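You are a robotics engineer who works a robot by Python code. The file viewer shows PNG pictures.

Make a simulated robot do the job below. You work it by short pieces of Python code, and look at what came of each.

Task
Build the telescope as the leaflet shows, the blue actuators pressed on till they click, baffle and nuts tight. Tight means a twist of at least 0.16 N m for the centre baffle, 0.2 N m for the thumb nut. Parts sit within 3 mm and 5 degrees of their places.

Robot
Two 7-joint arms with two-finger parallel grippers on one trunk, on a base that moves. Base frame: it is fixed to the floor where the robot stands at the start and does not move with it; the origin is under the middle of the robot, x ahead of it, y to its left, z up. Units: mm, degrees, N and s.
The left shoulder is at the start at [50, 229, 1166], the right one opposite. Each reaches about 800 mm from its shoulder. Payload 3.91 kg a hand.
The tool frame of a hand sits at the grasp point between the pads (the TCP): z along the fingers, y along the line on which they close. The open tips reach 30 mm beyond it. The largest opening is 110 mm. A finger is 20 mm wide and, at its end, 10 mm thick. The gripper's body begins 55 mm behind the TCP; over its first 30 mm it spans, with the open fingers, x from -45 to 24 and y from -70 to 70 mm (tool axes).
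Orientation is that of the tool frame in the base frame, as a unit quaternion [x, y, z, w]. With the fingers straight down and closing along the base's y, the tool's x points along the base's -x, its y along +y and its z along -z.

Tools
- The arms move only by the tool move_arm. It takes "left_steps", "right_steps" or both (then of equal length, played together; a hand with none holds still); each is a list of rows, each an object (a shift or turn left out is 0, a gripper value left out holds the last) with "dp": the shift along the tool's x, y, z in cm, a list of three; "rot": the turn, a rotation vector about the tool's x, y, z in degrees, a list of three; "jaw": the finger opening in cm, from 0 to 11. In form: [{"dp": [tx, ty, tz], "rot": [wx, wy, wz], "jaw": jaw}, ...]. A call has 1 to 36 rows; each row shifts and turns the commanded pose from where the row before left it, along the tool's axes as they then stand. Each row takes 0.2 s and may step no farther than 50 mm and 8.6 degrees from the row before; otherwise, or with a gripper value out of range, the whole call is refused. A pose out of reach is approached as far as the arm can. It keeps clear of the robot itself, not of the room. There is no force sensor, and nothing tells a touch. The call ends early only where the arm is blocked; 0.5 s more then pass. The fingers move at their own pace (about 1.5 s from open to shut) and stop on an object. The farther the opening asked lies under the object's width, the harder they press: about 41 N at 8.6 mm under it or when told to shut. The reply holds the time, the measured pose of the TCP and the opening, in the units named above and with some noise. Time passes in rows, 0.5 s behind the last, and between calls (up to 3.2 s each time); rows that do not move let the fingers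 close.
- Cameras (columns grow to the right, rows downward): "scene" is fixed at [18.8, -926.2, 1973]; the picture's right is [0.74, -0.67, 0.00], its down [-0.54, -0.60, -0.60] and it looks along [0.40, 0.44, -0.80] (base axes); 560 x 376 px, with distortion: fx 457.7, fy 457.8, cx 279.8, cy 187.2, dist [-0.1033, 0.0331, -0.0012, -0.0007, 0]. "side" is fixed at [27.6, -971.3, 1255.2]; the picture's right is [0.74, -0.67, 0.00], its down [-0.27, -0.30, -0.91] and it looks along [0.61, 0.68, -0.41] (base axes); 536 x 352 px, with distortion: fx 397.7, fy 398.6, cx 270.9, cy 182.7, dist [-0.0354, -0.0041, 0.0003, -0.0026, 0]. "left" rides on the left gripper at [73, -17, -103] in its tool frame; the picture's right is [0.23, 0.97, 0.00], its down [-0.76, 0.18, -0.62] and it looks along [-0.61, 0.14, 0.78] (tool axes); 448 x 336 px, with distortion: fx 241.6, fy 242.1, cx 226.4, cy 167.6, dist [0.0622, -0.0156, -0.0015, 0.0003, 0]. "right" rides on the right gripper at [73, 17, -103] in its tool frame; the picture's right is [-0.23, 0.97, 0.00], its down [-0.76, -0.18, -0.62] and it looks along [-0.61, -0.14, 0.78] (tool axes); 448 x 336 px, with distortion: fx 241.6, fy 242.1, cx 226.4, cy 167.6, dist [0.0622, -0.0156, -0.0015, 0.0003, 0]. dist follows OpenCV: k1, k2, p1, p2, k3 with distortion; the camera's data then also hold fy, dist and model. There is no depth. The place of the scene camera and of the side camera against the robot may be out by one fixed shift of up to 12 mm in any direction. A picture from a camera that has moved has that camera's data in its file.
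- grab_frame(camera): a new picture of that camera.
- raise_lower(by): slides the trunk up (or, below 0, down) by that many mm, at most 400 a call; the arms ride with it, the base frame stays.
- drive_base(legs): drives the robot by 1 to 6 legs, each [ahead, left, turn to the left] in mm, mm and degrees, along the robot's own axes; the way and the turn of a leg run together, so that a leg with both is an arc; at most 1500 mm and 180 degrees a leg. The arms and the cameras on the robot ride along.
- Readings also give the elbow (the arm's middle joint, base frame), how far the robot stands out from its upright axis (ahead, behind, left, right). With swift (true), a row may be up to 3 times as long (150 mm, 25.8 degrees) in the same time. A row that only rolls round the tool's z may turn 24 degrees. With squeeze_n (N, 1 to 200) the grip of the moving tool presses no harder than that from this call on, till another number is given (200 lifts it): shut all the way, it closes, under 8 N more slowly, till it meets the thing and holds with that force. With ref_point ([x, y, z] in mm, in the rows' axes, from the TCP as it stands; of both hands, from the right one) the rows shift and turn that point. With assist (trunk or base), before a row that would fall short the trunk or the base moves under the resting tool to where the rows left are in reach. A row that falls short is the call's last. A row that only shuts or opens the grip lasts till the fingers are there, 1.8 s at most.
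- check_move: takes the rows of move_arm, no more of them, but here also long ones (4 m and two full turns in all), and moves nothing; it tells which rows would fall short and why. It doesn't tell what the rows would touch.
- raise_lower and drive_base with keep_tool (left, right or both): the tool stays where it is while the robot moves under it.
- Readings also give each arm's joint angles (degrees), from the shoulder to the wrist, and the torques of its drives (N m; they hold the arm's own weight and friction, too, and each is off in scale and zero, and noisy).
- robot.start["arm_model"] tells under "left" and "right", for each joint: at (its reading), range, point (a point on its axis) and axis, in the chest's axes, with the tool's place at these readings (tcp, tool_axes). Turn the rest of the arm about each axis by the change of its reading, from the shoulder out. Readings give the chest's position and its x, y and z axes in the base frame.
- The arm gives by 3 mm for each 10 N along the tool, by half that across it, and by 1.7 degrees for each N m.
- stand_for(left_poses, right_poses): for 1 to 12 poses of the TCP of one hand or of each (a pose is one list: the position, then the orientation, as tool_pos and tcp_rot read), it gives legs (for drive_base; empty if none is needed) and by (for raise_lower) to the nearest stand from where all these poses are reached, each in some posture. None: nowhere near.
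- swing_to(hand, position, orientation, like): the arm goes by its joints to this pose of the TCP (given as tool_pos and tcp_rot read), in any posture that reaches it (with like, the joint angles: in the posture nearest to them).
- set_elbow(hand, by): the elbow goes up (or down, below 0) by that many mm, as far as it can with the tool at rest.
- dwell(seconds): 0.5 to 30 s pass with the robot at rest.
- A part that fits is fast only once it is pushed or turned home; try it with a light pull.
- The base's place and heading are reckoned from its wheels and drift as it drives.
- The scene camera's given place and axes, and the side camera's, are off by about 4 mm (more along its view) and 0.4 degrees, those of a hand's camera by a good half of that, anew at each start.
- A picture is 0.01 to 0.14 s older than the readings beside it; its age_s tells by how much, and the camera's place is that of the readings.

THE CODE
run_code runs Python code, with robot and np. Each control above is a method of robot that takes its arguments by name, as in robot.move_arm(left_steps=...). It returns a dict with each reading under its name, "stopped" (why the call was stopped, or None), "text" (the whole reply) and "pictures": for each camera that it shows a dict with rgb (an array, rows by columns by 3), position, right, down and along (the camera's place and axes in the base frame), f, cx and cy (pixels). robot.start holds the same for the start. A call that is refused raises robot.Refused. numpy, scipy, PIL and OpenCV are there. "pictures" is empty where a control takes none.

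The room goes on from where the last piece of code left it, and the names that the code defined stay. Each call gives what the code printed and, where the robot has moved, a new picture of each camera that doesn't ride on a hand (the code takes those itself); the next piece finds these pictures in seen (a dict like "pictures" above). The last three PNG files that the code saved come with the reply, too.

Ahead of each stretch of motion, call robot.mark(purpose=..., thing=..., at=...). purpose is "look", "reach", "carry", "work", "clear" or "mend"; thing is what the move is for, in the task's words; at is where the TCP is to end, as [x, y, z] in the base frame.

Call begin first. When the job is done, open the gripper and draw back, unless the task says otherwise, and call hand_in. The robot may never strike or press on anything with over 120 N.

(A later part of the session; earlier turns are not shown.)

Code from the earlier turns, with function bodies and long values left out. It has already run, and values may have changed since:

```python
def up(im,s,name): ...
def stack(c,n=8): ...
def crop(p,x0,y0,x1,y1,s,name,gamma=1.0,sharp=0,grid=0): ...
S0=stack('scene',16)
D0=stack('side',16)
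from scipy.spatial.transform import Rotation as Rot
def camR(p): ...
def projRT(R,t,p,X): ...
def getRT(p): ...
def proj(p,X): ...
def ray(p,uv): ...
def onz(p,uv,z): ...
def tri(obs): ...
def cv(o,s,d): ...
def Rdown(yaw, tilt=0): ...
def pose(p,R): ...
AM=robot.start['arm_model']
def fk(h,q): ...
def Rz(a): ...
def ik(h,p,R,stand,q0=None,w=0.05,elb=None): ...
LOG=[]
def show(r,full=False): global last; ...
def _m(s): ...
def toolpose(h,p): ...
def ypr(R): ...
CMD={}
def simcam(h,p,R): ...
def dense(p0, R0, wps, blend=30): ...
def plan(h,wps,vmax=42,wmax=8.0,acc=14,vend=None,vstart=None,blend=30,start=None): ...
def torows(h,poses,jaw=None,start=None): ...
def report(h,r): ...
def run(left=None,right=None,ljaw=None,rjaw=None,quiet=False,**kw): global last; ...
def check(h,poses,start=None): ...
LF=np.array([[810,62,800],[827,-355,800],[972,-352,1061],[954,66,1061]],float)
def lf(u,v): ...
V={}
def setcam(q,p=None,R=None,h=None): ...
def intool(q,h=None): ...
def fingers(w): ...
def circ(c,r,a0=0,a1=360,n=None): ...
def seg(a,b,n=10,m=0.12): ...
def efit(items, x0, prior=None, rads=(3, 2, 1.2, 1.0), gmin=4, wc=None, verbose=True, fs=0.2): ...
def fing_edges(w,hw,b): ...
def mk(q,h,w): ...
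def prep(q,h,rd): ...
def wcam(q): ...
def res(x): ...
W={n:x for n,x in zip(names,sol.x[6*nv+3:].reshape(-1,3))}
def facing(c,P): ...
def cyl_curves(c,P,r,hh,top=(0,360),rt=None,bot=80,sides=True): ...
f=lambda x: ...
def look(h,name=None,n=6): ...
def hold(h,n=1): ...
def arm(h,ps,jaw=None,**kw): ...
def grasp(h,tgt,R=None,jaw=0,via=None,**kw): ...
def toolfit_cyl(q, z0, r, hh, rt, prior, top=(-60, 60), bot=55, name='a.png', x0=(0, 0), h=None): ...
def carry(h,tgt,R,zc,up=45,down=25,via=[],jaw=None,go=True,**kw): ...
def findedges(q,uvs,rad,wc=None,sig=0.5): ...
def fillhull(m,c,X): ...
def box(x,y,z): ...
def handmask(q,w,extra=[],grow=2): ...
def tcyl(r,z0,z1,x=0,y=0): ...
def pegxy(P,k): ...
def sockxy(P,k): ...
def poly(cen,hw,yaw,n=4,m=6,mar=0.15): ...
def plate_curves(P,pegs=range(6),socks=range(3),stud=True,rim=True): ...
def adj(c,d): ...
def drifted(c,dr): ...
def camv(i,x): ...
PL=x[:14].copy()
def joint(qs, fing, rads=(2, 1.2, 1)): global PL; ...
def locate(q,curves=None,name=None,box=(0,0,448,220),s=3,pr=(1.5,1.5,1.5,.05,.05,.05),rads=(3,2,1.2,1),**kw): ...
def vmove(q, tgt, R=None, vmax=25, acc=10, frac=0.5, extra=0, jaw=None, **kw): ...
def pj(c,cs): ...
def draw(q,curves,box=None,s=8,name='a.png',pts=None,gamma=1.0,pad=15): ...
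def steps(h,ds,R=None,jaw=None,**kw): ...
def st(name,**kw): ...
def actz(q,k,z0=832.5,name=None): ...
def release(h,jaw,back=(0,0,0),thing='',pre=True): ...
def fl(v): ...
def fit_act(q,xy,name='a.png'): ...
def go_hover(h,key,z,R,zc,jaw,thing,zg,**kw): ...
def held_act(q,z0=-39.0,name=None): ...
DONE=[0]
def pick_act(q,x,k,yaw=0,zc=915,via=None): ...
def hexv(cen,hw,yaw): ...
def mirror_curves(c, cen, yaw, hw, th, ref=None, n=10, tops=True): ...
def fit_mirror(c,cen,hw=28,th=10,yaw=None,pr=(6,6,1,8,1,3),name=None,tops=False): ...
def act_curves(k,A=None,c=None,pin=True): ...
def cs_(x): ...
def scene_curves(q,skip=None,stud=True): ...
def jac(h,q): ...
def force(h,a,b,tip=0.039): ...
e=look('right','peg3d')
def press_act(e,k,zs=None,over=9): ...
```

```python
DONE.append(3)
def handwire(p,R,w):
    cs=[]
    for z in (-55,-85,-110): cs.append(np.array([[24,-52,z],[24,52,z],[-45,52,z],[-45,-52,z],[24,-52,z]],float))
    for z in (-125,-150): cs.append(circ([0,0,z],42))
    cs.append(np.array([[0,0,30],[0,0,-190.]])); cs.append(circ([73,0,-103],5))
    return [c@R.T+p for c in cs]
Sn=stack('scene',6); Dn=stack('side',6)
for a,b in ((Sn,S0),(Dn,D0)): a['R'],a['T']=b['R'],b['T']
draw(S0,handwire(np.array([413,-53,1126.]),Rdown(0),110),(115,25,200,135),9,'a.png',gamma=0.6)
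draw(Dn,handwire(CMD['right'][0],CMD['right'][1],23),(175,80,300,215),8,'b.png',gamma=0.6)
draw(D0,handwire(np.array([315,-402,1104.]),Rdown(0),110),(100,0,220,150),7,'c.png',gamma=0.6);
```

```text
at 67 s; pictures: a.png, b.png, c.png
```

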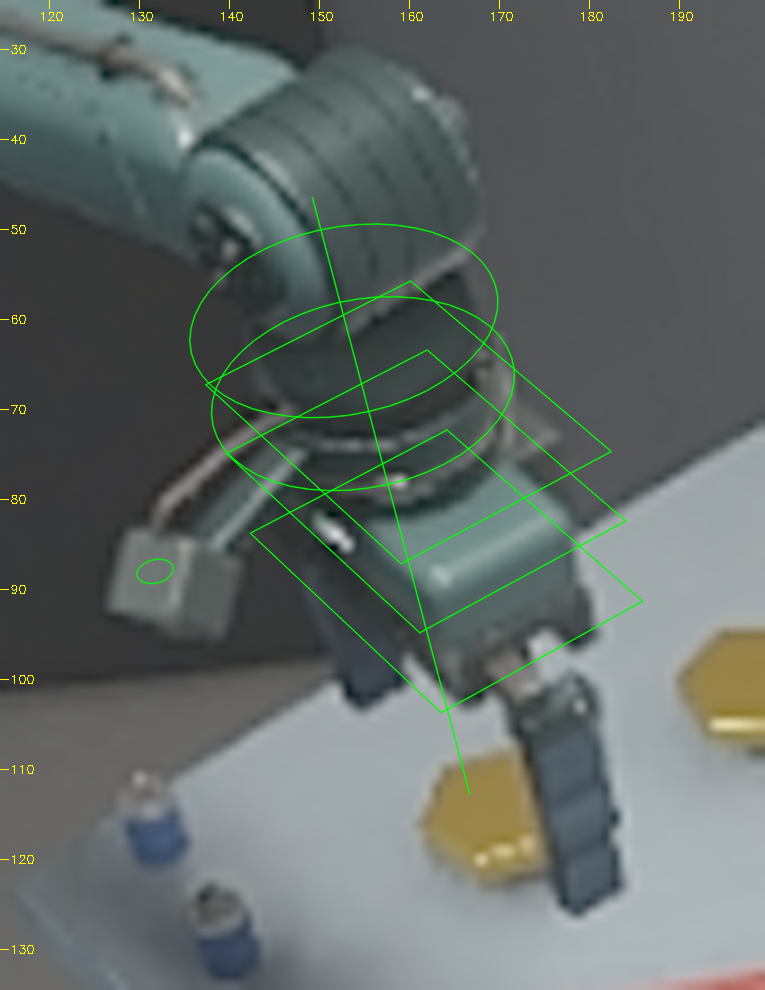

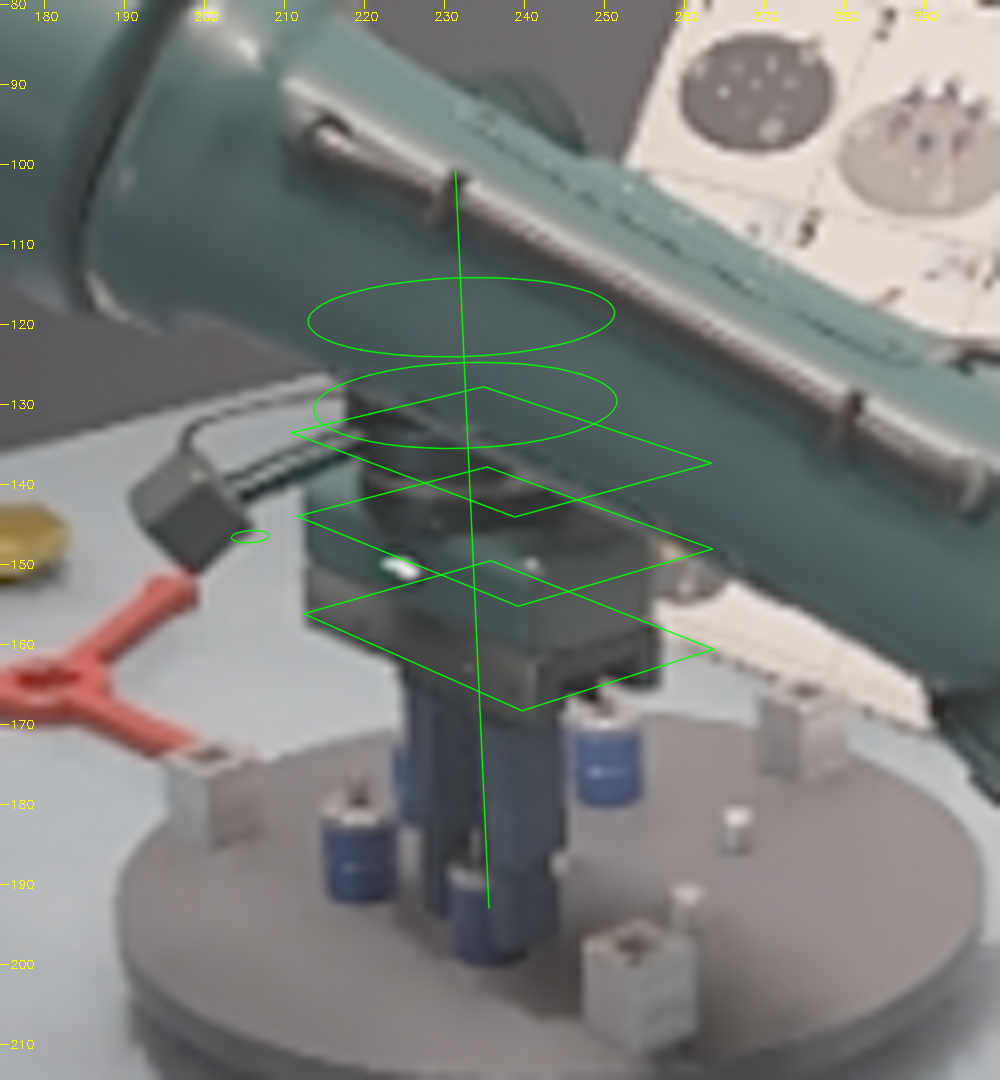

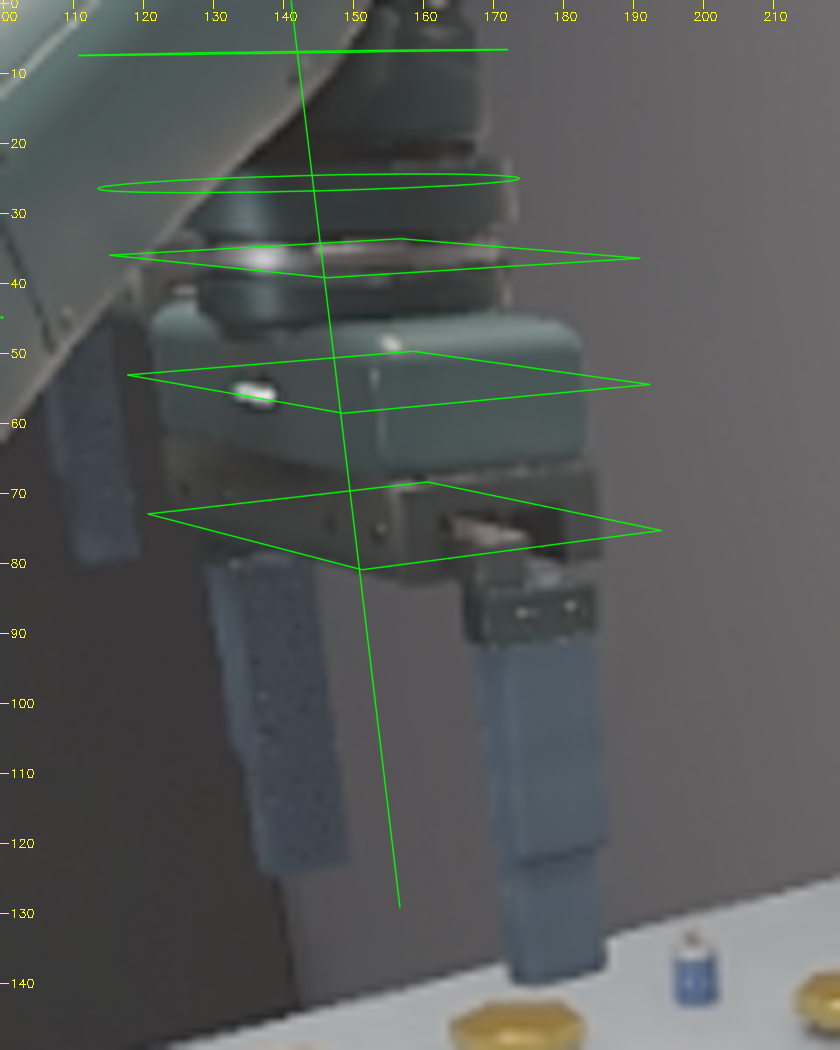

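```python
release('right',42,(0,0,-2.6),'blue actuator')
robot.mark(purpose='reach',thing='blue actuator',at=[586.5,-569,838])
r=carry('right',[586.5,-569,882],Rdown(0),912,up=25,down=50,via=[([592,-370,915],Rdown(0),70)],jaw={4:50})
q=look('right','a2h'); x=fit_act(q,W['a2'],'c.png')
assert np.hypot(*(x[:2]-W['a2'][:2]))<6
def pick_act(q,x,k,yaw=0,zc=915,via=None):
    h=q['h']; tgt=np.array([x[0],x[1],x[2]+39])+q['cmd'][0]-q['tm']
    robot.mark(purpose='reach',thing='blue actuator',at=fl(tgt))
    r=grasp(h,tgt); g=look(h); held_act(g)
    assert 21<r[h+'_grip_width']<24.5
    xy=pegxy(PL,k); robot.mark(purpose='carry',thing='blue actuator',at=fl([xy[0],xy[1],872]))
    carry(h,[xy[0],xy[1],888.5],Rdown(yaw),zc,up=50,down=16)
    e=look(h,'peg%d'%k); e['hx']=held_act(e,name='b.png'); e['mask']=handmask(e,23,[tcyl(12,2,39)])
    locate(e,scene_curves(e,k),name='a.png'); return e
e=pick_act(q,x,4,zc=920)
```

```text
right t 70.0 tcp [ 586.7 -567.9  881.3] err [ 0.2  1.1 -0.7] ypr [ 0.   -0.11  0.23] w 49.8 q [33.3, 106.3, -63.1, 120.0, -91.8, 58.4, -152.4] elbow [349.0, -671.2, 1228.4] chest 1165.3 
fit [ 586.81 -569.64  799.83   28.69   11.24] sd [0.17 0.05 0.53 0.21 0.05] n 63 med 0.1
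  right t 71.9 tcp [ 586.5 -570.5  839.8] err [ 0.24 -0.46  0.11] ypr [ 0.   -0.11  0.23] w 22.6 q [30.2, 101.7, -66.3, 116.8, -96.9, 53.7, -150.5] elbow [367.2, -672.4, 1211.1] chest 1165.3 
held [  0.64  -0.01 -39.    25.83  11.56]
  right t 75.2 tcp [ 604.7 -314.2  888.6] err [ 0.85 -0.25  0.1 ] ypr [0.   0.11 0.  ] w 22.6 q [42.1, 57.5, -55.6, 130.3, -113.4, 98.8, -106.7] elbow [502.9, -595.1, 1042.5] chest 1166.9 
held [  0.67  -0.04 -39.    25.35  11.39]
fit [-1.21 -0.01 -0.11  0.21 -0.04  0.1 ] sd [0.07 0.07 0.05 0.02 0.03 0.01] n 196 med 0.18
visual tcp [ 604.2  -314.07  888.68] [0.13 0.1  0.18] cmd-visual [-0.35  0.12 -0.18]
at 75 s; pictures: scene, side, c.png, b.png, a.png
```

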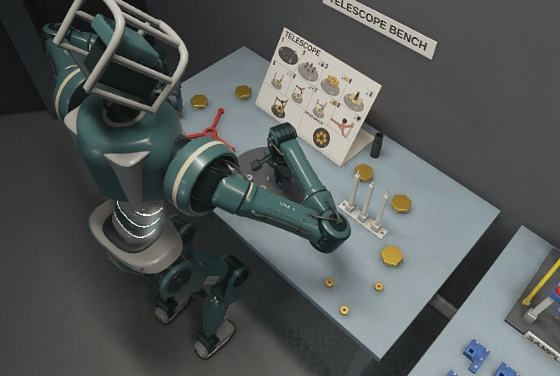

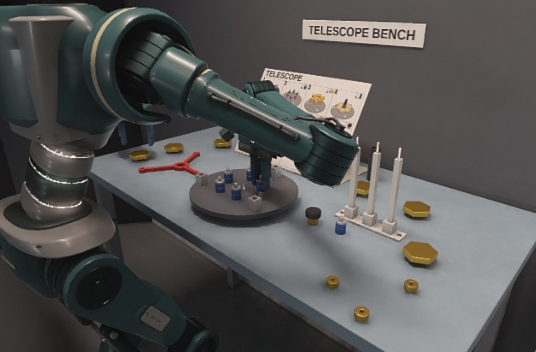

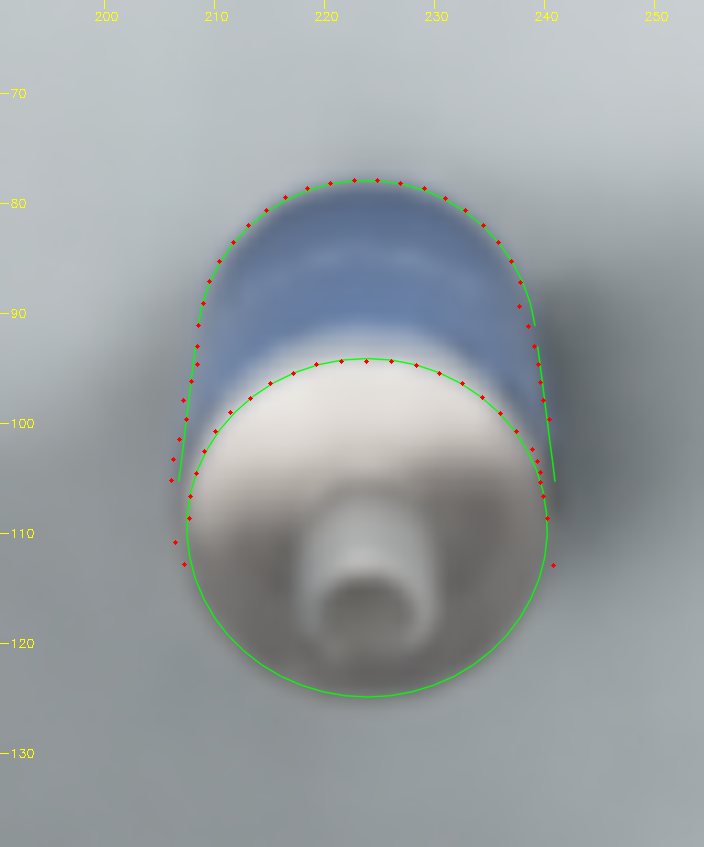

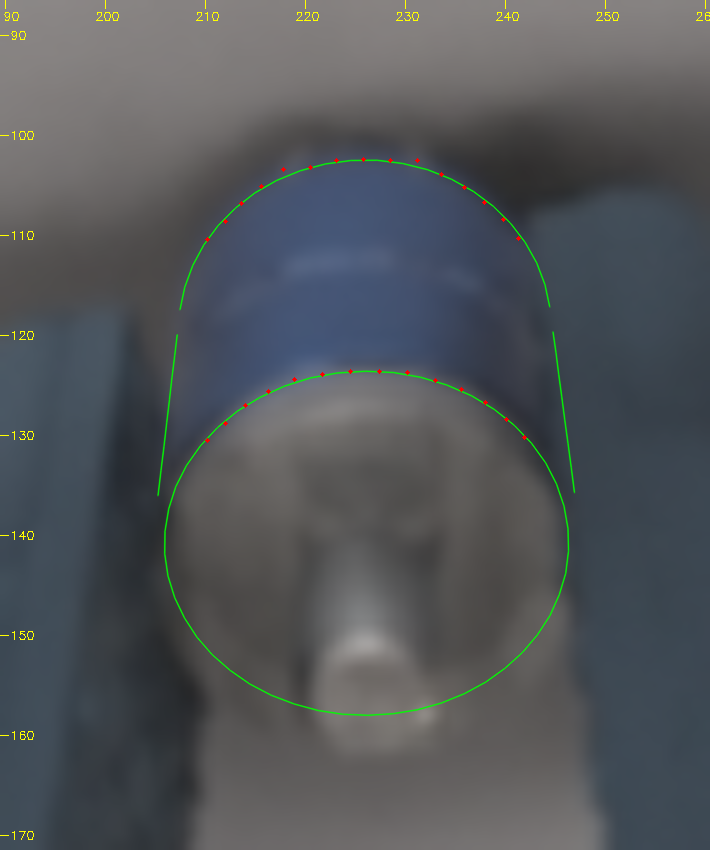

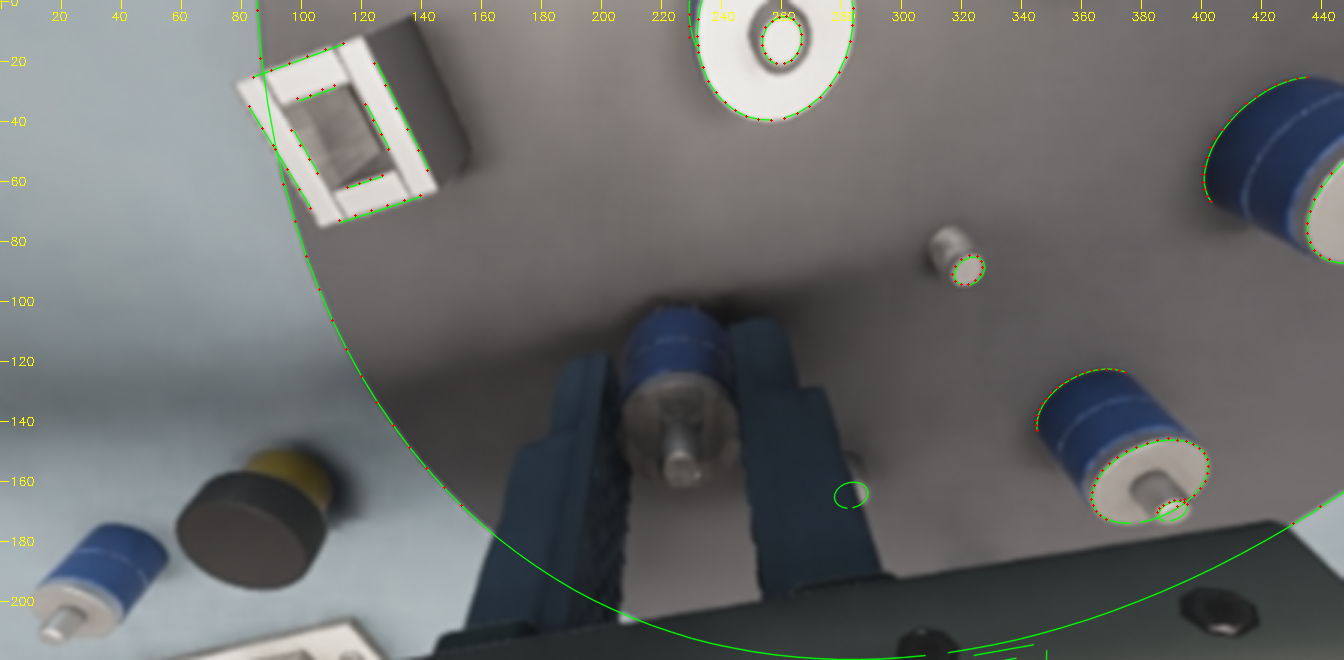

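```python
e['hx'][0]+=0.3
press_act(e,4,873.0,over=11.5)
```

```text
shift [ -1.39   0.04 -15.68]
  right t 77.2 tcp [ 603.2 -314.5  870.9] err [ 0.74 -0.59  9.58] ypr [ 0.34  0.46 -0.  ] w 22.7 q [40.2, 57.5, -57.2, 129.3, -116.5, 96.3, -107.6] elbow [492.8, -592.8, 1036.3] chest 1167.3 
fit [-1.07 -0.45  0.32  0.16 -0.1   0.06] sd [0.06 0.05 0.05 0.02 0.03 0.01] n 160 med 0.2
visual tcp [ 603.14 -314.17  871.14] [0.32 0.46 0.15] cmd-visual [-0.68  0.26 -9.82]
   actuator bottom z 833.98 (plate 833.21) dy -0.17 h 25.13 rt 11.14
F [  2.41   2.7  -23.71]
lag 9.636756755214492
  right t 78.4 tcp [ 603.9 -313.9  875.9] err [1.44 0.01 2.74] ypr [0.   0.11 0.  ] w 22.5 q [40.7, 57.4, -56.9, 129.7, -115.8, 97.0, -107.0] elbow [496.9, -592.0, 1034.8] chest 1166.4 
fit [-1.77 -0.81 -0.25  0.24 -0.16  0.03] sd [0.07 0.06 0.05 0.02 0.03 0.01] n 164 med 0.17
visual tcp [ 602.87 -313.88  875.02] [0.14 0.19 0.13] cmd-visual [-0.41 -0.03 -1.86]
   actuator bottom z 836.73 (plate 833.21) dy 0.03 h 25.74 rt 11.11
F [-0.84  2.23 -0.81]
rise under pull 3.8826572726503628
at 78 s; pictures: scene, side, c.png
```

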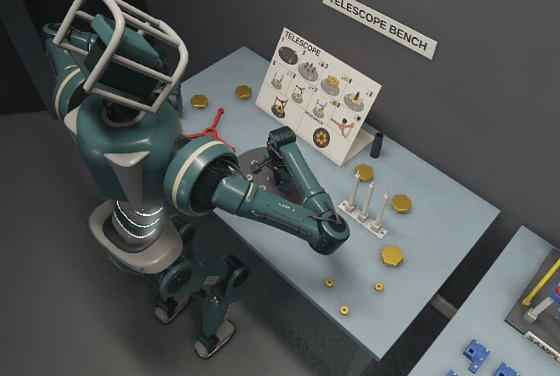

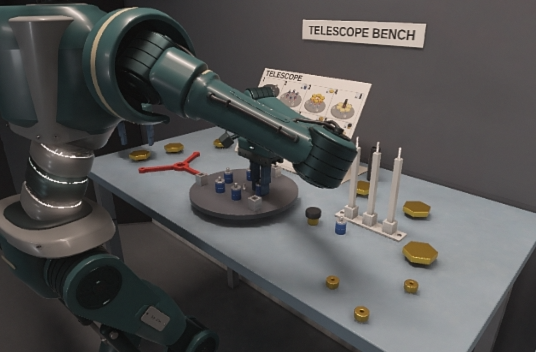

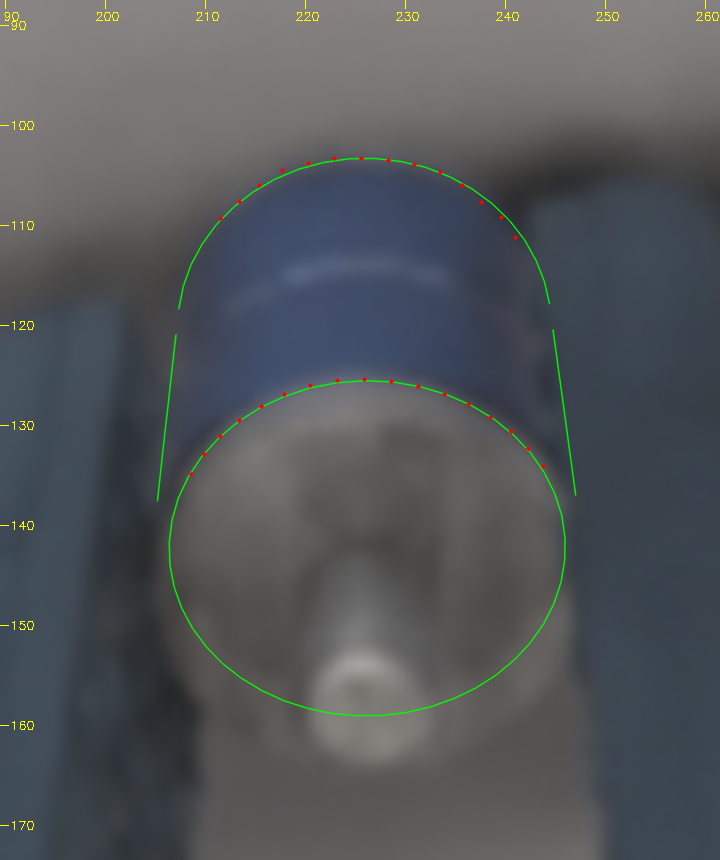

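```python
def again(h,k,z0):
    xy=pegxy(PL,k); robot.mark(purpose='mend',thing='blue actuator: lift clear, press home again',at=[float(xy[0]),float(xy[1]),873])
    steps(h,[[0,0,6],[0,0,10],[0,0,8],[0,0,3],[0,0,0],[0,0,-5],[0,0,-5],[0,0,-4]])
    e=look(h,'peg%dx'%k); e['hx']=held_act(e,z0); e['mask']=handmask(e,23,[tcyl(12,2,39)]); locate(e,scene_curves(e,k)); return e
e=again('right',4,-37.5)
press_act(e,4,871.2,over=12)
```

```text
right t 80.4 tcp [ 601.9 -313.3  887.6] err [-0.56  0.61  1.44] ypr [ 0. -0.  0.] w 22.5 q [42.0, 57.5, -56.1, 130.5, -113.8, 98.4, -106.5] elbow [499.6, -592.2, 1037.5] chest 1166.3 
held [  0.83  -0.12 -37.5   25.43  11.24]
fit [-0.29 -0.42 -0.01  0.12 -0.09  0.11] sd [0.07 0.06 0.05 0.02 0.03 0.01] n 186 med 0.16
visual tcp [ 602.49 -313.53  886.54] [0.15 0.07 0.25] cmd-visual [-0.02 -0.38 -0.38]
shift [  0.49  -0.47 -15.34]
  right t 82.3 tcp [ 603.4 -313.9  868.3] err [0.45 0.48 9.48] ypr [0.11 0.34 0.23] w 22.9 q [40.1, 57.5, -57.5, 128.9, -116.7, 95.8, -107.8] elbow [495.7, -593.3, 1035.2] chest 1167.3 
fit [-0.57 -1.09  0.6   0.18 -0.12  0.1 ] sd [0.06 0.05 0.05 0.02 0.03 0.01] n 155 med 0.18
visual tcp [ 603.45 -314.23  868.9 ] [0.39 0.44 0.22] cmd-visual [ -0.5   -0.15 -10.08]
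   actuator bottom z 833.91 (plate 833.21) dy -0.29 h 28.44 rt 11.10
F [  2.66  -0.49 -20.05]
lag 9.696407331560977
  right t 83.3 tcp [ 603.4 -314.   868.3] err [ 0.45  0.38 -2.41] ypr [-0.    0.23  0.23] w 22.6 q [40.2, 57.6, -57.5, 129.3, -116.5, 95.9, -107.4] elbow [495.7, -593.3, 1035.2] chest 1166.8 
fit [-0.31 -0.56  0.63  0.12 -0.17  0.05] sd [0.06 0.05 0.05 0.02 0.03 0.01] n 155 med 0.19
visual tcp [ 603.51 -314.26  868.88] [0.25 0.31 0.27] cmd-visual [-0.56 -0.12  1.83]
   actuator bottom z 833.92 (plate 833.21) dy -0.25 h 25.49 rt 11.26
F [-0.   -3.96  9.87]
rise under pull -0.015575947600495965
at 83 s; pictures: scene, side, c.png
```

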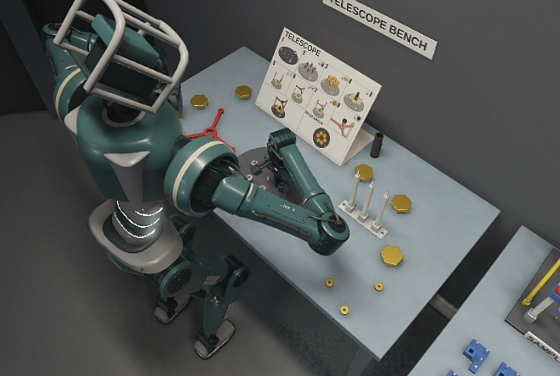

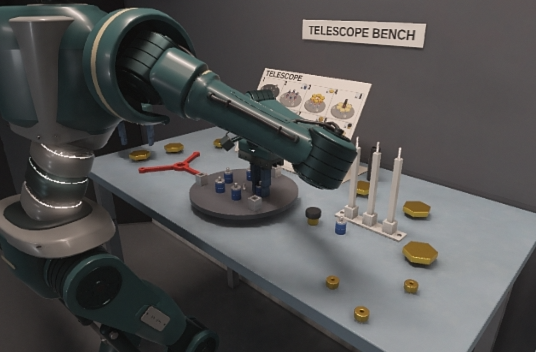

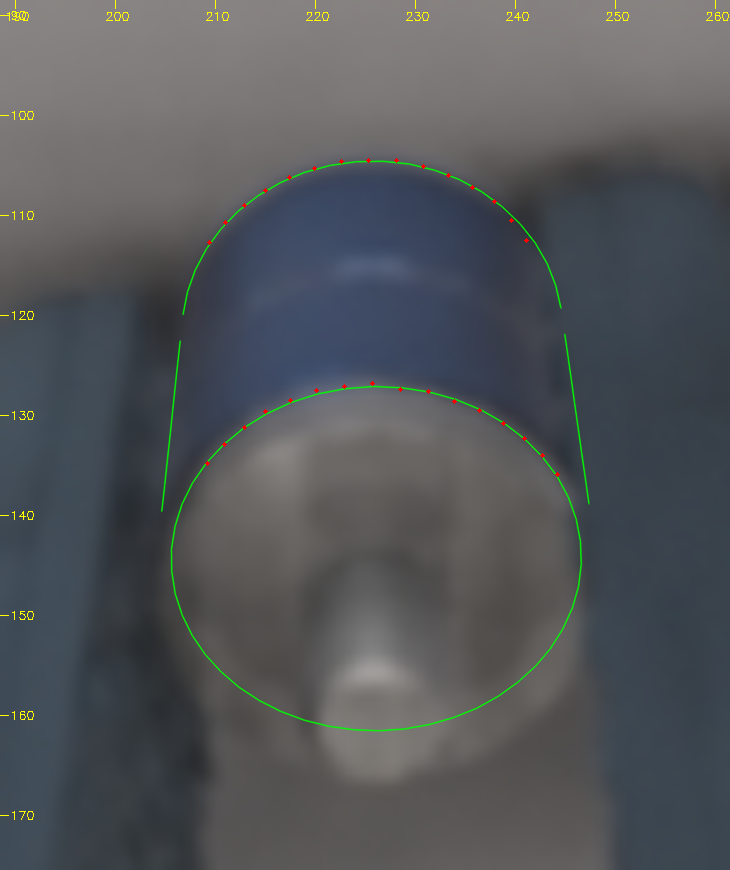

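```python
DONE.append(4)
release('right',42,(0,0,-2.0),'blue actuator')
robot.mark(purpose='reach',thing='blue actuator',at=[657,-519.5,838])
r=carry('right',[657,-520,882],Rdown(0),912,up=22,down=40,jaw={4:50})
q=look('right','a3h'); x=fit_act(q,W['a3'],'c.png')
assert np.hypot(*(x[:2]-W['a3'][:2]))<6
e=pick_act(q,x,5,zc=920)
```

```text
right t 86.5 tcp [ 656.2 -521.7  883.8] err [-0.8 -1.7  1.8] ypr [-0.    0.23  0.23] w 49.6 q [33.8, 88.4, -50.6, 112.4, -97.8, 74.8, -145.7] elbow [406.0, -669.9, 1152.3] chest 1167.1 
fit [ 658.12 -520.09  799.21   28.29   11.21] sd [0.17 0.04 0.51 0.2  0.04] n 63 med 0.07
  right t 88.3 tcp [ 658.8 -518.6  839.1] err [1.03 0.29 1.72] ypr [-0.    0.34  0.23] w 22.8 q [30.5, 84.5, -53.2, 109.1, -102.6, 70.2, -145.2] elbow [413.6, -660.5, 1134.1] chest 1167.1 
held [ -0.77  -0.05 -39.    28.26  11.11]
  right t 91.0 tcp [ 655.6 -280.4  888.8] err [1.38 0.03 0.3 ] ypr [-0.    0.23  0.23] w 22.8 q [51.8, 48.8, -61.5, 118.3, -112.5, 99.3, -108.9] elbow [541.4, -556.5, 1037.7] chest 1164.6 
held [ -0.69  -0.06 -39.    28.3   11.05]
fit [-0.18  0.65  1.25 -0.04 -0.01  0.03] sd [0.07 0.07 0.05 0.02 0.03 0.02] n 184 med 0.11
visual tcp [ 655.89 -279.49  889.57] [0.12 0.27 0.11] cmd-visual [-1.67 -0.94 -1.07]
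at 91 s; pictures: scene, side, c.png, b.png, a.png
```

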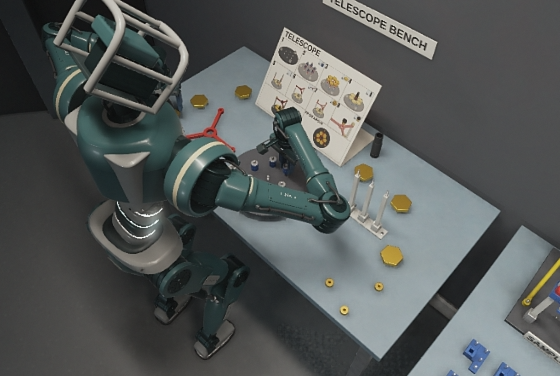

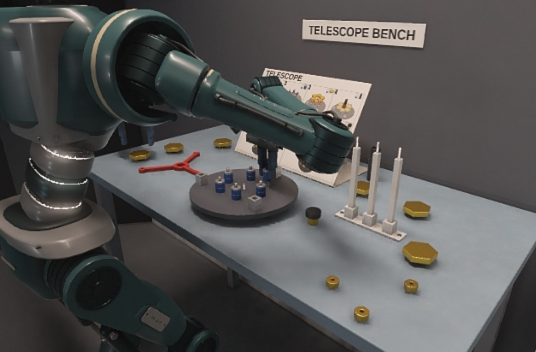

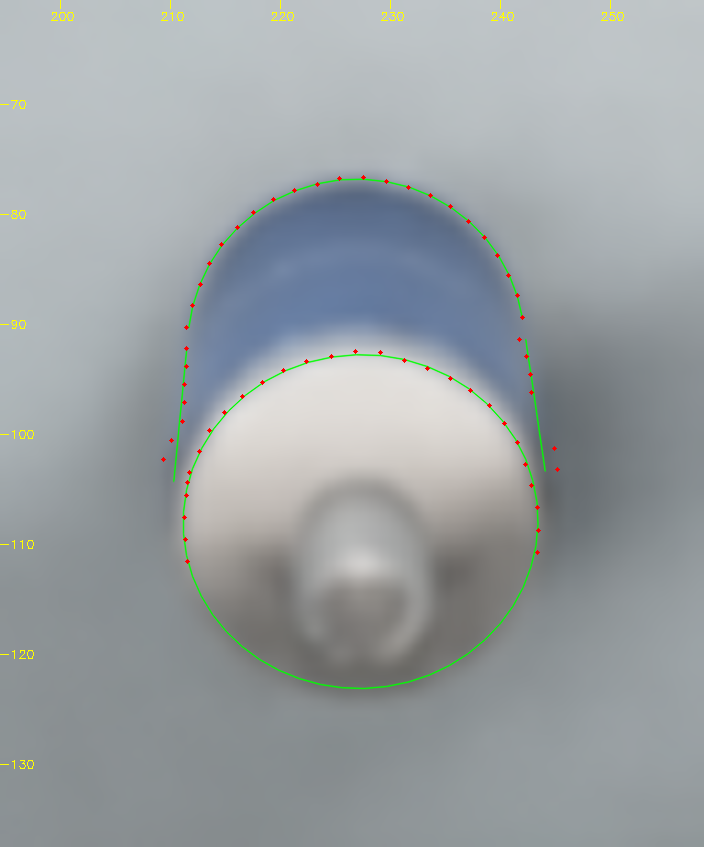

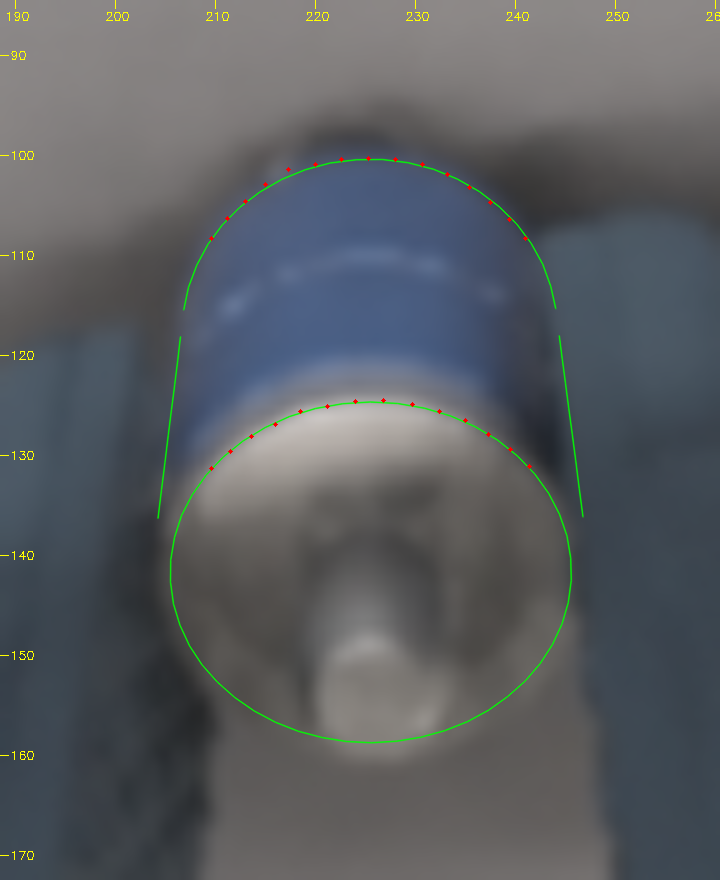

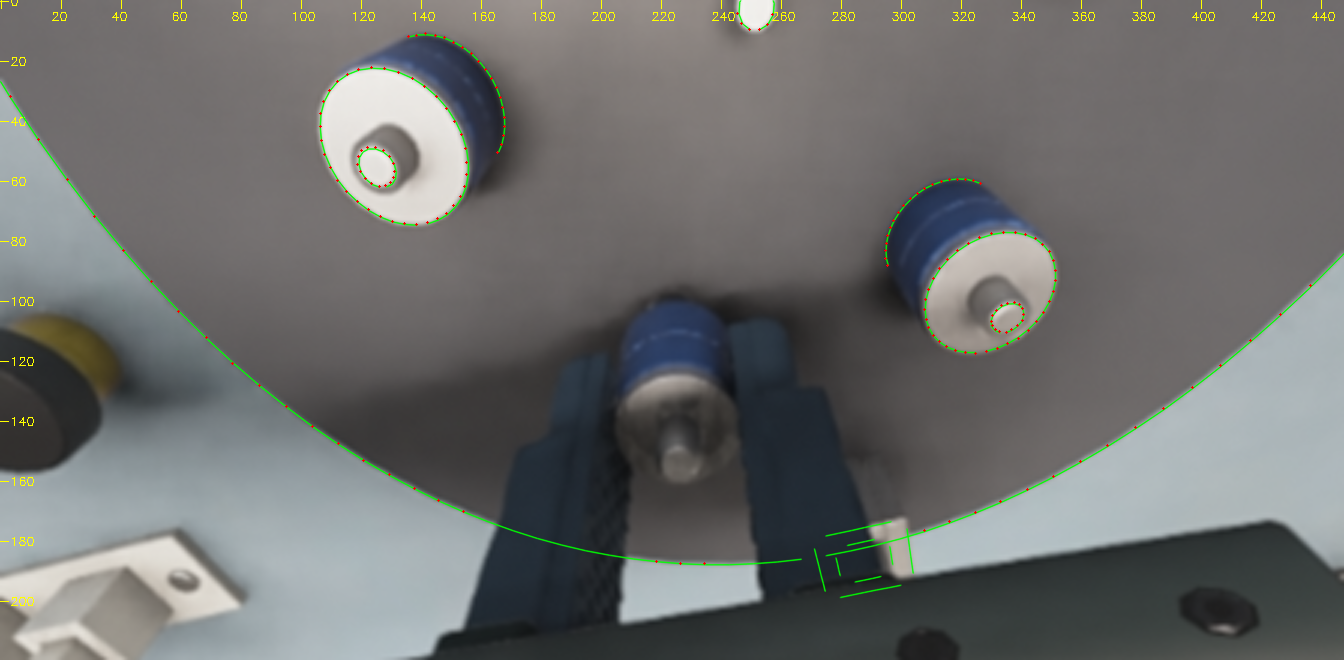

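```python
e['hx'][0]+=0.3
press_act(e,5,873.0,over=9.5)
```

```text
shift [ -1.46  -0.95 -16.57]
  right t 92.9 tcp [ 654.2 -280.7  873.3] err [ 1.44  0.68 10.87] ypr [0.11 0.8  0.11] w 22.8 q [50.0, 49.1, -62.7, 117.8, -115.0, 96.9, -109.4] elbow [536.9, -556.9, 1034.4] chest 1166.2 
fit [-0.72  0.14  0.09  0.05  0.03 -0.06] sd [0.07 0.06 0.04 0.02 0.03 0.02] n 178 med 0.13
visual tcp [ 654.41 -280.41  873.46] [0.12 0.78 0.07] cmd-visual [ -1.65  -0.97 -11.03]
   actuator bottom z 833.95 (plate 833.21) dy -0.06 h 28.79 rt 11.20
F [  0.82   3.05 -23.21]
lag 9.963714832652613
  right t 93.7 tcp [ 654.3 -280.7  873.3] err [ 1.54  0.68 -1.3 ] ypr [ 0.23  0.57 -0.  ] w 22.8 q [50.2, 49.2, -62.7, 118.2, -114.8, 97.0, -109.2] elbow [537.9, -558.5, 1031.6] chest 1164.4 
fit [-0.67  0.06  0.32  0.02  0.02 -0.03] sd [0.07 0.06 0.04 0.02 0.03 0.02] n 178 med 0.12
visual tcp [ 654.5  -280.43  873.45] [0.14 0.63 0.08] cmd-visual [-1.74 -0.96  1.15]
   actuator bottom z 833.95 (plate 833.21) dy -0.05 h 28.75 rt 11.13
F [-4.81 -0.9   5.48]
rise under pull -0.013846183186615235
at 94 s; pictures: scene, side, c.png
```

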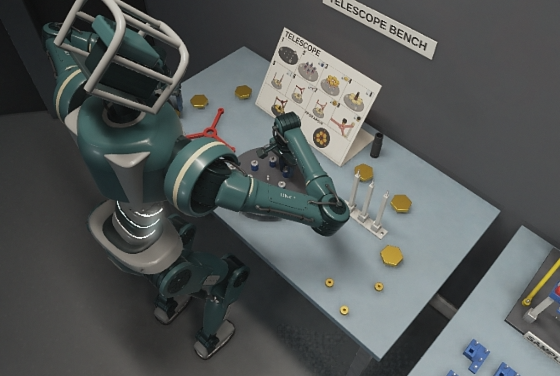

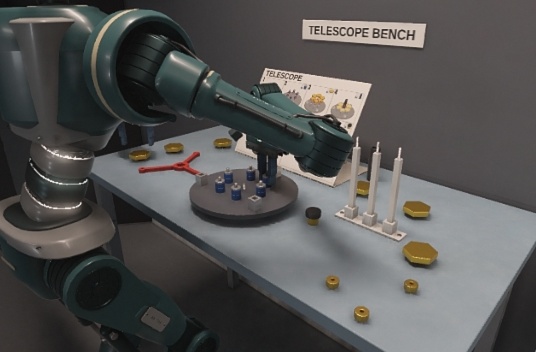

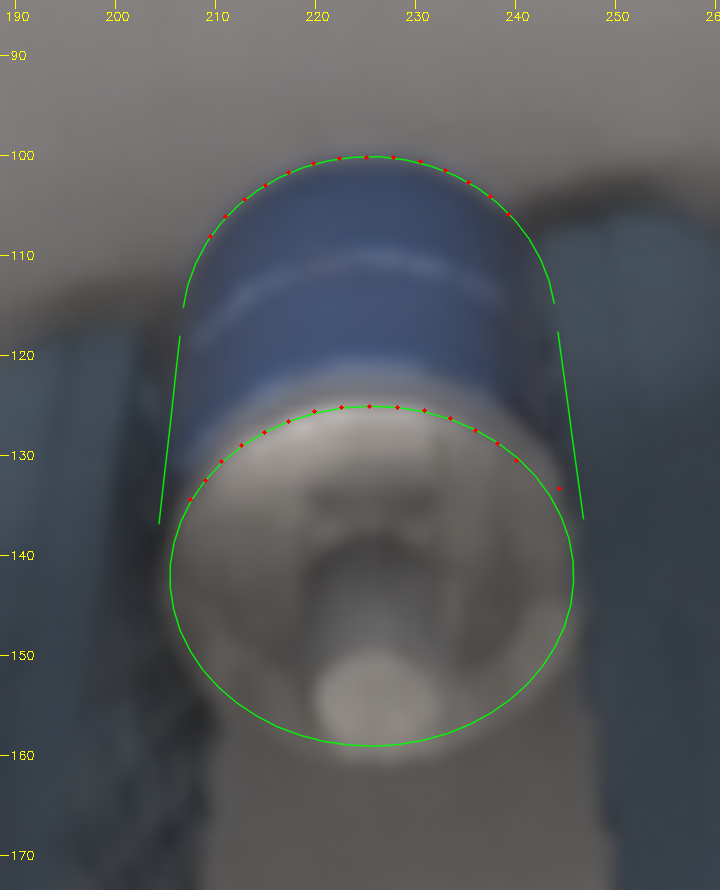

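```python
DONE.append(5)
def chest(rd=None):
    rd=rd or last; A=np.array(rd['chest axes']); hd=np.degrees(np.arctan2(A[0,1],A[0,0])); return np.array(rd['chest position']),Rz(hd)
def sim(h,poses,q0=None,ch=None):
    q=np.array(last[h+'_joint angles'] if q0 is None else q0,float); c,Rc=ch or chest(); out=[]
    for p,R in poses:
        pc=Rc.T@(p-c); Rr=Rc.T@R
        for it in range(12):
            a,B,pts=fk(h,q); e=np.r_[(pc-a)/1000,Rot.from_matrix(Rr@B.T).as_rotvec()]
            if np.abs(e).max()<1e-4: break
            n=np.linalg.norm(e); e=e*min(1,0.04/n); q=q+np.degrees(np.linalg.pinv(jac(h,q),1e-3)@e)
        a,B,pts=fk(h,q); out.append((q.copy(),pts@Rc.T+c,p,R))
    return out
def nullmove(h,q,dz):
    q=np.array(q,float); a0,B0,p0=fk(h,q)
    for it in range(400):
        a,B,pts=fk(h,q); d=p0[3,2]+dz-pts[3,2]
        if abs(d)<1: break
        J=jac(h,q); n=np.linalg.svd(J)[2][-1]; s=fk(h,q+n*0.1)[2][3,2]-pts[3,2]
        if abs(s)<0.005: break
        q=q+n*np.sign(s*d)*0.5+np.degrees(np.linalg.pinv(J)@np.r_[(a0-a)/1000,Rot.from_matrix(B0@B.T).as_rotvec()])
    return q
def segd(P,a,b):
    t=np.clip((P-a)@(b-a)/((b-a)@(b-a)),0,1); return np.linalg.norm(P-a-t[:,None]*(b-a),axis=1)
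def boxd(L,lo,hi): return np.linalg.norm(np.maximum(0,np.maximum(np.array(lo)-L,L-np.array(hi))),axis=1)
def clear(h,out,obs,w=80,held=None):
    res={}
    for i,(q,pts,p,R) in enumerate(out):
        for nm,(P,r) in obs.items():
            L=(P-p)@R; mid=pts[3]+(pts[5]-pts[3])*0.35; s=1 if h=='right' else -1
            d={'upper':segd(P,pts[1],pts[3])-60,'elbow':np.linalg.norm(P-pts[3],axis=1)-78,'fore1':segd(P,pts[3],mid)-55,'fore':segd(P,mid,pts[5])-42,'wrist':np.linalg.norm(P-pts[5],axis=1)-56,
               'flange':segd(L,np.array([0,0,-95.]),np.array([0,0,-160.]))-36,'body':np.minimum(boxd(L,(-25,-max(53,w/2+17),-97),(25,max(53,w/2+17),-40)),boxd(L,(-46,-15,-110),(0,15,-70))),
               'cam':np.minimum(np.linalg.norm(L-[84,s*20,-115],axis=1)-27,segd(L,np.array([0,0,-120.]),np.array([80,s*19,-115.]))-14),
               'fing':boxd(np.c_[L[:,0],np.abs(L[:,1]),L[:,2]],(-11,w/2,-45),(11,w/2+16,30))}
            if held is not None: d['held']=boxd(L,*held)
            k=min(d,key=lambda k:d[k].min()); v=d[k].min()-r
            if nm not in res or v<res[nm][0]: res[nm]=(round(float(v)),k,i)
    rg=np.array(AM[h]['range']); Q=np.array([o[0] for o in out]); mar=np.minimum(Q-rg[:,0],rg[:,1]-Q).min(0)
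    print(res,'joint margins',np.round(mar),'end q',np.round(Q[-1]),'elbow',np.round(out[-1][1][3])); return res
def vline(xy,z0,z1): return np.c_[np.tile(xy,(25,1)),np.linspace(z0,z1,25)]
LFp=np.array([lf(u,v) for u in np.linspace(0,1,30) for v in np.linspace(0,1,25)]+[LF[2]*(1-t)+np.array([1085,-348,800])*t for t in np.linspace(0,1,25)])+[5,1,0]
OBS={'struts':(np.vstack([vline(W[k][:2],800,996) for k in ('t1','t2','t3')]),7),'leaflet':(LFp,2),'baffle':(vline(W['baf'][:2],800,880),15)}
# test of the forecast on a past move
o=sim('right',plan('right',[([657,-520,920],Rdown(0),50),([654,-280,920],Rdown(0),16),([654,-280,888.5],Rdown(0))],start=(np.array([657,-520,838.]),Rdown(0))),[30.5,84.5,-53.2,109.1,-102.6,70.2,-145.2]); print(np.round(o[-1][0]),o[-1][1][3],'was [51.8,48.8,-61.5,118.3,-112.5,99.3,-108.9] [541,-556,1038]')
m2=np.array([856,-592.5])
ps=plan('right',[(np.r_[CMD['right'][0][:2],990],Rdown(0),70),([715,-470,1075],Rdown(-25),90),([m2[0],m2[1],1060],Rdown(-44),70),([m2[0],m2[1],885],Rdown(-44)),([m2[0],m2[1],835],Rdown(-44))])
for dz in (0,60,100,140):
    q0=nullmove('right',last['right_joint angles'],dz); print(dz,np.round(q0)); clear('right',sim('right',ps,q0),OBS)
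```

```text
[  47.   47.  -56.  118. -115.  103. -110.] [ 535.11 -549.82 1019.41] was [51.8,48.8,-61.5,118.3,-112.5,99.3,-108.9] [541,-556,1038]
0 [  50.   49.  -63.  118. -115.   97. -109.]
{'struts': (1, 'fore', 19), 'leaflet': (162, 'cam', 19), 'baffle': (146, 'body', 19)} joint margins [92. 71. 85. 23. 49. -1. 31.] end q [  60.   48.  -52.   39. -114.   84. -141.] elbow [ 561. -550. 1066.]
60 [  69.   53.  -85.  118. -108.   85. -105.]
{'struts': (9, 'fore', 19), 'leaflet': (162, 'cam', 19), 'baffle': (146, 'body', 19)} joint margins [80. 73. 63. 23. 59.  7. 33.] end q [  68.   50.  -76.   39.  -96.   78. -139.] elbow [ 565. -557. 1091.]
100 [  82.   52. -101.  118. -103.   77. -102.]
{'struts': (16, 'fore', 19), 'leaflet': (162, 'cam', 19), 'baffle': (146, 'body', 19)} joint margins [67. 74. 47. 23. 63. 12. 33.] end q [  75.   51.  -93.   39.  -84.   73. -139.] elbow [ 569. -557. 1109.]
140 [  95.   50. -115.  118.  -99.   69. -101.]
{'struts': (22, 'fore', 19), 'leaflet': (162, 'cam', 19), 'baffle': (146, 'body', 19)} joint margins [53. 73. 32. 23. 68. 17. 32.] end q [  81.   50. -109.   39.  -73.   69. -140.] elbow [ 575. -554. 1124.]
at 94 s; pictures: none, as the robot has not moved
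```

```python
def P3(xy,z): return np.array([xy[0],xy[1],z],float)
m1=np.array([689,-692.]); m3=np.array([860,-431.]); k5,k4,k3=pegxy(PL,5),pegxy(PL,4),pegxy(PL,3)
def trips():
    T=[]
    T.append(('to m2',[(P3(k5,985),Rdown(0),70),([720,-470,1070],Rdown(-25),90),(P3(m2,1055),Rdown(-44),60),(P3(m2,885),Rdown(-44)),(P3(m2,835),Rdown(-44))]))
    T.append(('m2 k5',[(P3(m2,1075),Rdown(-44),70),([700,-420,1075],Rdown(-52),90),(P3(k5,960),Rdown(-56.4),30),(P3(k5,898),Rdown(-56.4))]))
    T.append(('to m3',[(P3(k5,940),Rdown(-56.4),25),([790,-370,945],Rdown(-25),60),(P3(m3,925),Rdown(-16),25),(P3(m3,835),Rdown(-16))]))
    T.append(('m3 k4',[(P3(m3,940),Rdown(-16),45),([780,-385,945],Rdown(-10),60),(P3(k4,945),Rdown(3.6),20),(P3(k4,898),Rdown(3.6))]))
    T.append(('to m1',[(P3(k4,940),Rdown(3.6),25),([620,-600,935],Rdown(-45),80),(P3(m1,920),Rdown(-58.5),25),(P3(m1,835),Rdown(-58.5))]))
    T.append(('m1 k3',[(P3(m1,910),Rdown(-58.5),40),([615,-640,935],Rdown(-58),70),([590,-400,945],Rdown(-57),70),(P3(k3,945),Rdown(-56.4),20),(P3(k3,898),Rdown(-56.4))]))
    return T
for dz in (120,160):
    q0=nullmove('right',last['right_joint angles'],dz); st_=CMD['right']; print(dz,np.round(q0))
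    for nm,w in trips():
        ps=plan('right',w,start=st_); o=sim('right',ps,q0); print(nm,len(ps),end=' '); clear('right',o,OBS,held=((-34,-30,13),(34,30,36)) if nm[0]=='m' else None); q0=o[-1][0]; st_=ps[-1]
q=V['m4h']; q['mask']=handmask(q,80,grow=1)
x,im=fit_mirror(wcam(q),[537,212,821],29,12,10.9,name='a.png',tops=False)
```

```text
120 [  89.   51. -108.  118. -101.   73. -102.]
to m2 20 {'struts': (19, 'fore', 19), 'leaflet': (162, 'cam', 19), 'baffle': (146, 'body', 19)} joint margins [60. 74. 40. 23. 66. 15. 33.] end q [  78.   51. -101.   39.  -78.   71. -139.] elbow [ 572. -556. 1117.]
m2 k5 19 {'struts': (29, 'fore', 0), 'leaflet': (137, 'fing', 18), 'baffle': (146, 'body', 0)} joint margins [59. 74. 38. 23. 68. 15. 34.] end q [  93.   51. -109.  119.  -96.   75.  -46.] elbow [ 574. -559. 1169.]
to m3 12 {'struts': (31, 'fore', 11), 'leaflet': (19, 'fing', 11), 'baffle': (44, 'body', 11)} joint margins [72. 67. 39. 24. 69. 35. 32.] end q [  82.   44. -106.   58.  -84.   69. -140.] elbow [ 594. -526. 1128.]
m3 k4 13 {'struts': (40, 'fore', 0), 'leaflet': (19, 'fing', 1), 'baffle': (44, 'held', 0)} joint margins [71. 68. 36. 12. 63. 34. 32.] end q [  93.   61. -111.  131. -101.   76. -103.] elbow [ 539. -597. 1166.]
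to m1 16 {'struts': (28, 'body', 10), 'leaflet': (223, 'fing', 4), 'baffle': (300, 'fing', 6)} joint margins [69. 45. 28. 11. 65. 30. 49.] end q [  92.   86. -119.   76.  -83.   64. -123.] elbow [ 420. -664. 1156.]
m1 k3 16 {'struts': (34, 'body', 2), 'leaflet': (223, 'fing', 9), 'baffle': (299, 'fing', 8)} joint margins [67. 42. 29.  2. 59. 28. 49.] end q [  93.   56. -113.  140. -105.   76.  -28.] elbow [ 559. -577. 1167.]
160 [ 100.   48. -122.  118.  -97.   65. -100.]
to m2 20 {'struts': (25, 'fore', 19), 'leaflet': (162, 'cam', 19), 'baffle': (146, 'body', 19)} joint margins [46. 71. 25. 23. 70. 20. 31.] end q [  84.   49. -117.   39.  -67.   68. -141.] elbow [ 578. -551. 1132.]
m2 k5 19 {'struts': (31, 'held', 10), 'leaflet': (137, 'fing', 18), 'baffle': (146, 'body', 0)} joint margins [43. 70. 22. 23. 73. 20. 32.] end q [ 106.   47. -125.  119.  -91.   65.  -45.] elbow [ 581. -543. 1215.]
to m3 12 {'struts': (40, 'fore', 11), 'leaflet': (19, 'fing', 11), 'baffle': (44, 'body', 11)} joint margins [59. 65. 23. 24. 75. 41. 31.] end q [  89.   42. -119.   58.  -74.   64. -141.] elbow [ 601. -519. 1149.]
m3 k4 13 {'struts': (49, 'fore', 0), 'leaflet': (19, 'fing', 1), 'baffle': (44, 'held', 0)} joint margins [57. 66. 21. 12. 66. 40. 31.] end q [ 106.   57. -126.  131.  -98.   68. -101.] elbow [ 547. -586. 1204.]
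to m1 16 {'struts': (28, 'body', 10), 'leaflet': (223, 'fing', 4), 'baffle': (300, 'fing', 6)} joint margins [50. 43.  9. 11. 67. 25. 49.] end q [ 109.   85. -138.   76.  -81.   62. -123.] elbow [ 423. -663. 1163.]
m1 k3 16 {'struts': (34, 'body', 2), 'leaflet': (223, 'fing', 9), 'baffle': (299, 'fing', 8)} joint margins [47. 39. 10.  2. 62. 22. 49.] end q [ 108.   50. -129.  140. -102.   65.  -25.] elbow [ 569. -557. 1218.]
fit [537.85 210.76 820.91  10.1   28.58   1.17] sd [0.28 0.37 0.98 0.17 0.17 0.37] n 60 med 0.11
at 94 s; pictures: a.png
```

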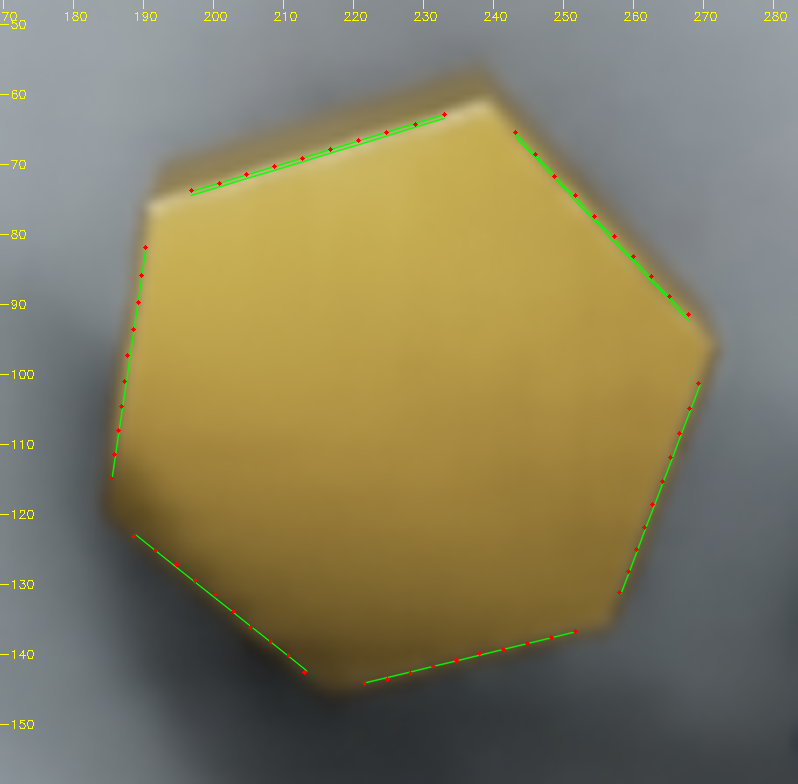

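```python
release('right',50,(0,0,-2.0),'blue actuator')
robot.mark(purpose='reach',thing='mirror (elbow up to clear the struts)',at=[856,-592.5,835])
r=robot.set_elbow(hand='right',by=130); show(r); report('right',r)
ps=plan('right',[(P3(k5,985),Rdown(0),70),([720,-470,1070],Rdown(-25),90),(P3(m2,1055),Rdown(-44),60),(P3(m2,882),Rdown(-44))])
res=clear('right',sim('right',ps),OBS); t=check('right',ps); print(t)
if t=='every row is in reach' and res['struts'][0]>20:
    arm('right',ps,{5:80}); q=look('right','m2h'); crop(q,0,0,448,230,3,'a.png');
```

```text
t 96.3 stopped None base [241.4, -152.1, 9.7] chest z 1164.6
  right t 96.3 tcp [ 653.5 -280.8  874.6] err [0.74 0.58 2.  ] ypr [-0.    0.11  0.11] w 49.7 q [91.8, 50.4, -112.2, 117.8, -99.0, 71.0, -101.6] elbow [580.9, -555.3, 1161.9] chest 1164.6 
{'struts': (29, 'fing', 8), 'leaflet': (170, 'fing', 0), 'baffle': (150, 'fing', 16)} joint margins [56. 74. 35. 23. 66. 17. 35.] end q [  86.   54. -106.   45.  -78.   75. -137.] elbow [ 565. -570. 1146.]
every row is in reach
  right t 100.6 tcp [ 855.8 -593.9  882.2] err [-0.2 -1.4  0.2] ypr [-44.2    0.26  -0.02] w 79.8 q [85.6, 54.3, -104.8, 45.0, -78.7, 75.1, -136.4] elbow [562.2, -569.2, 1146.3] chest 1165.8
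at 101 s; pictures: scene, side, a.png
```

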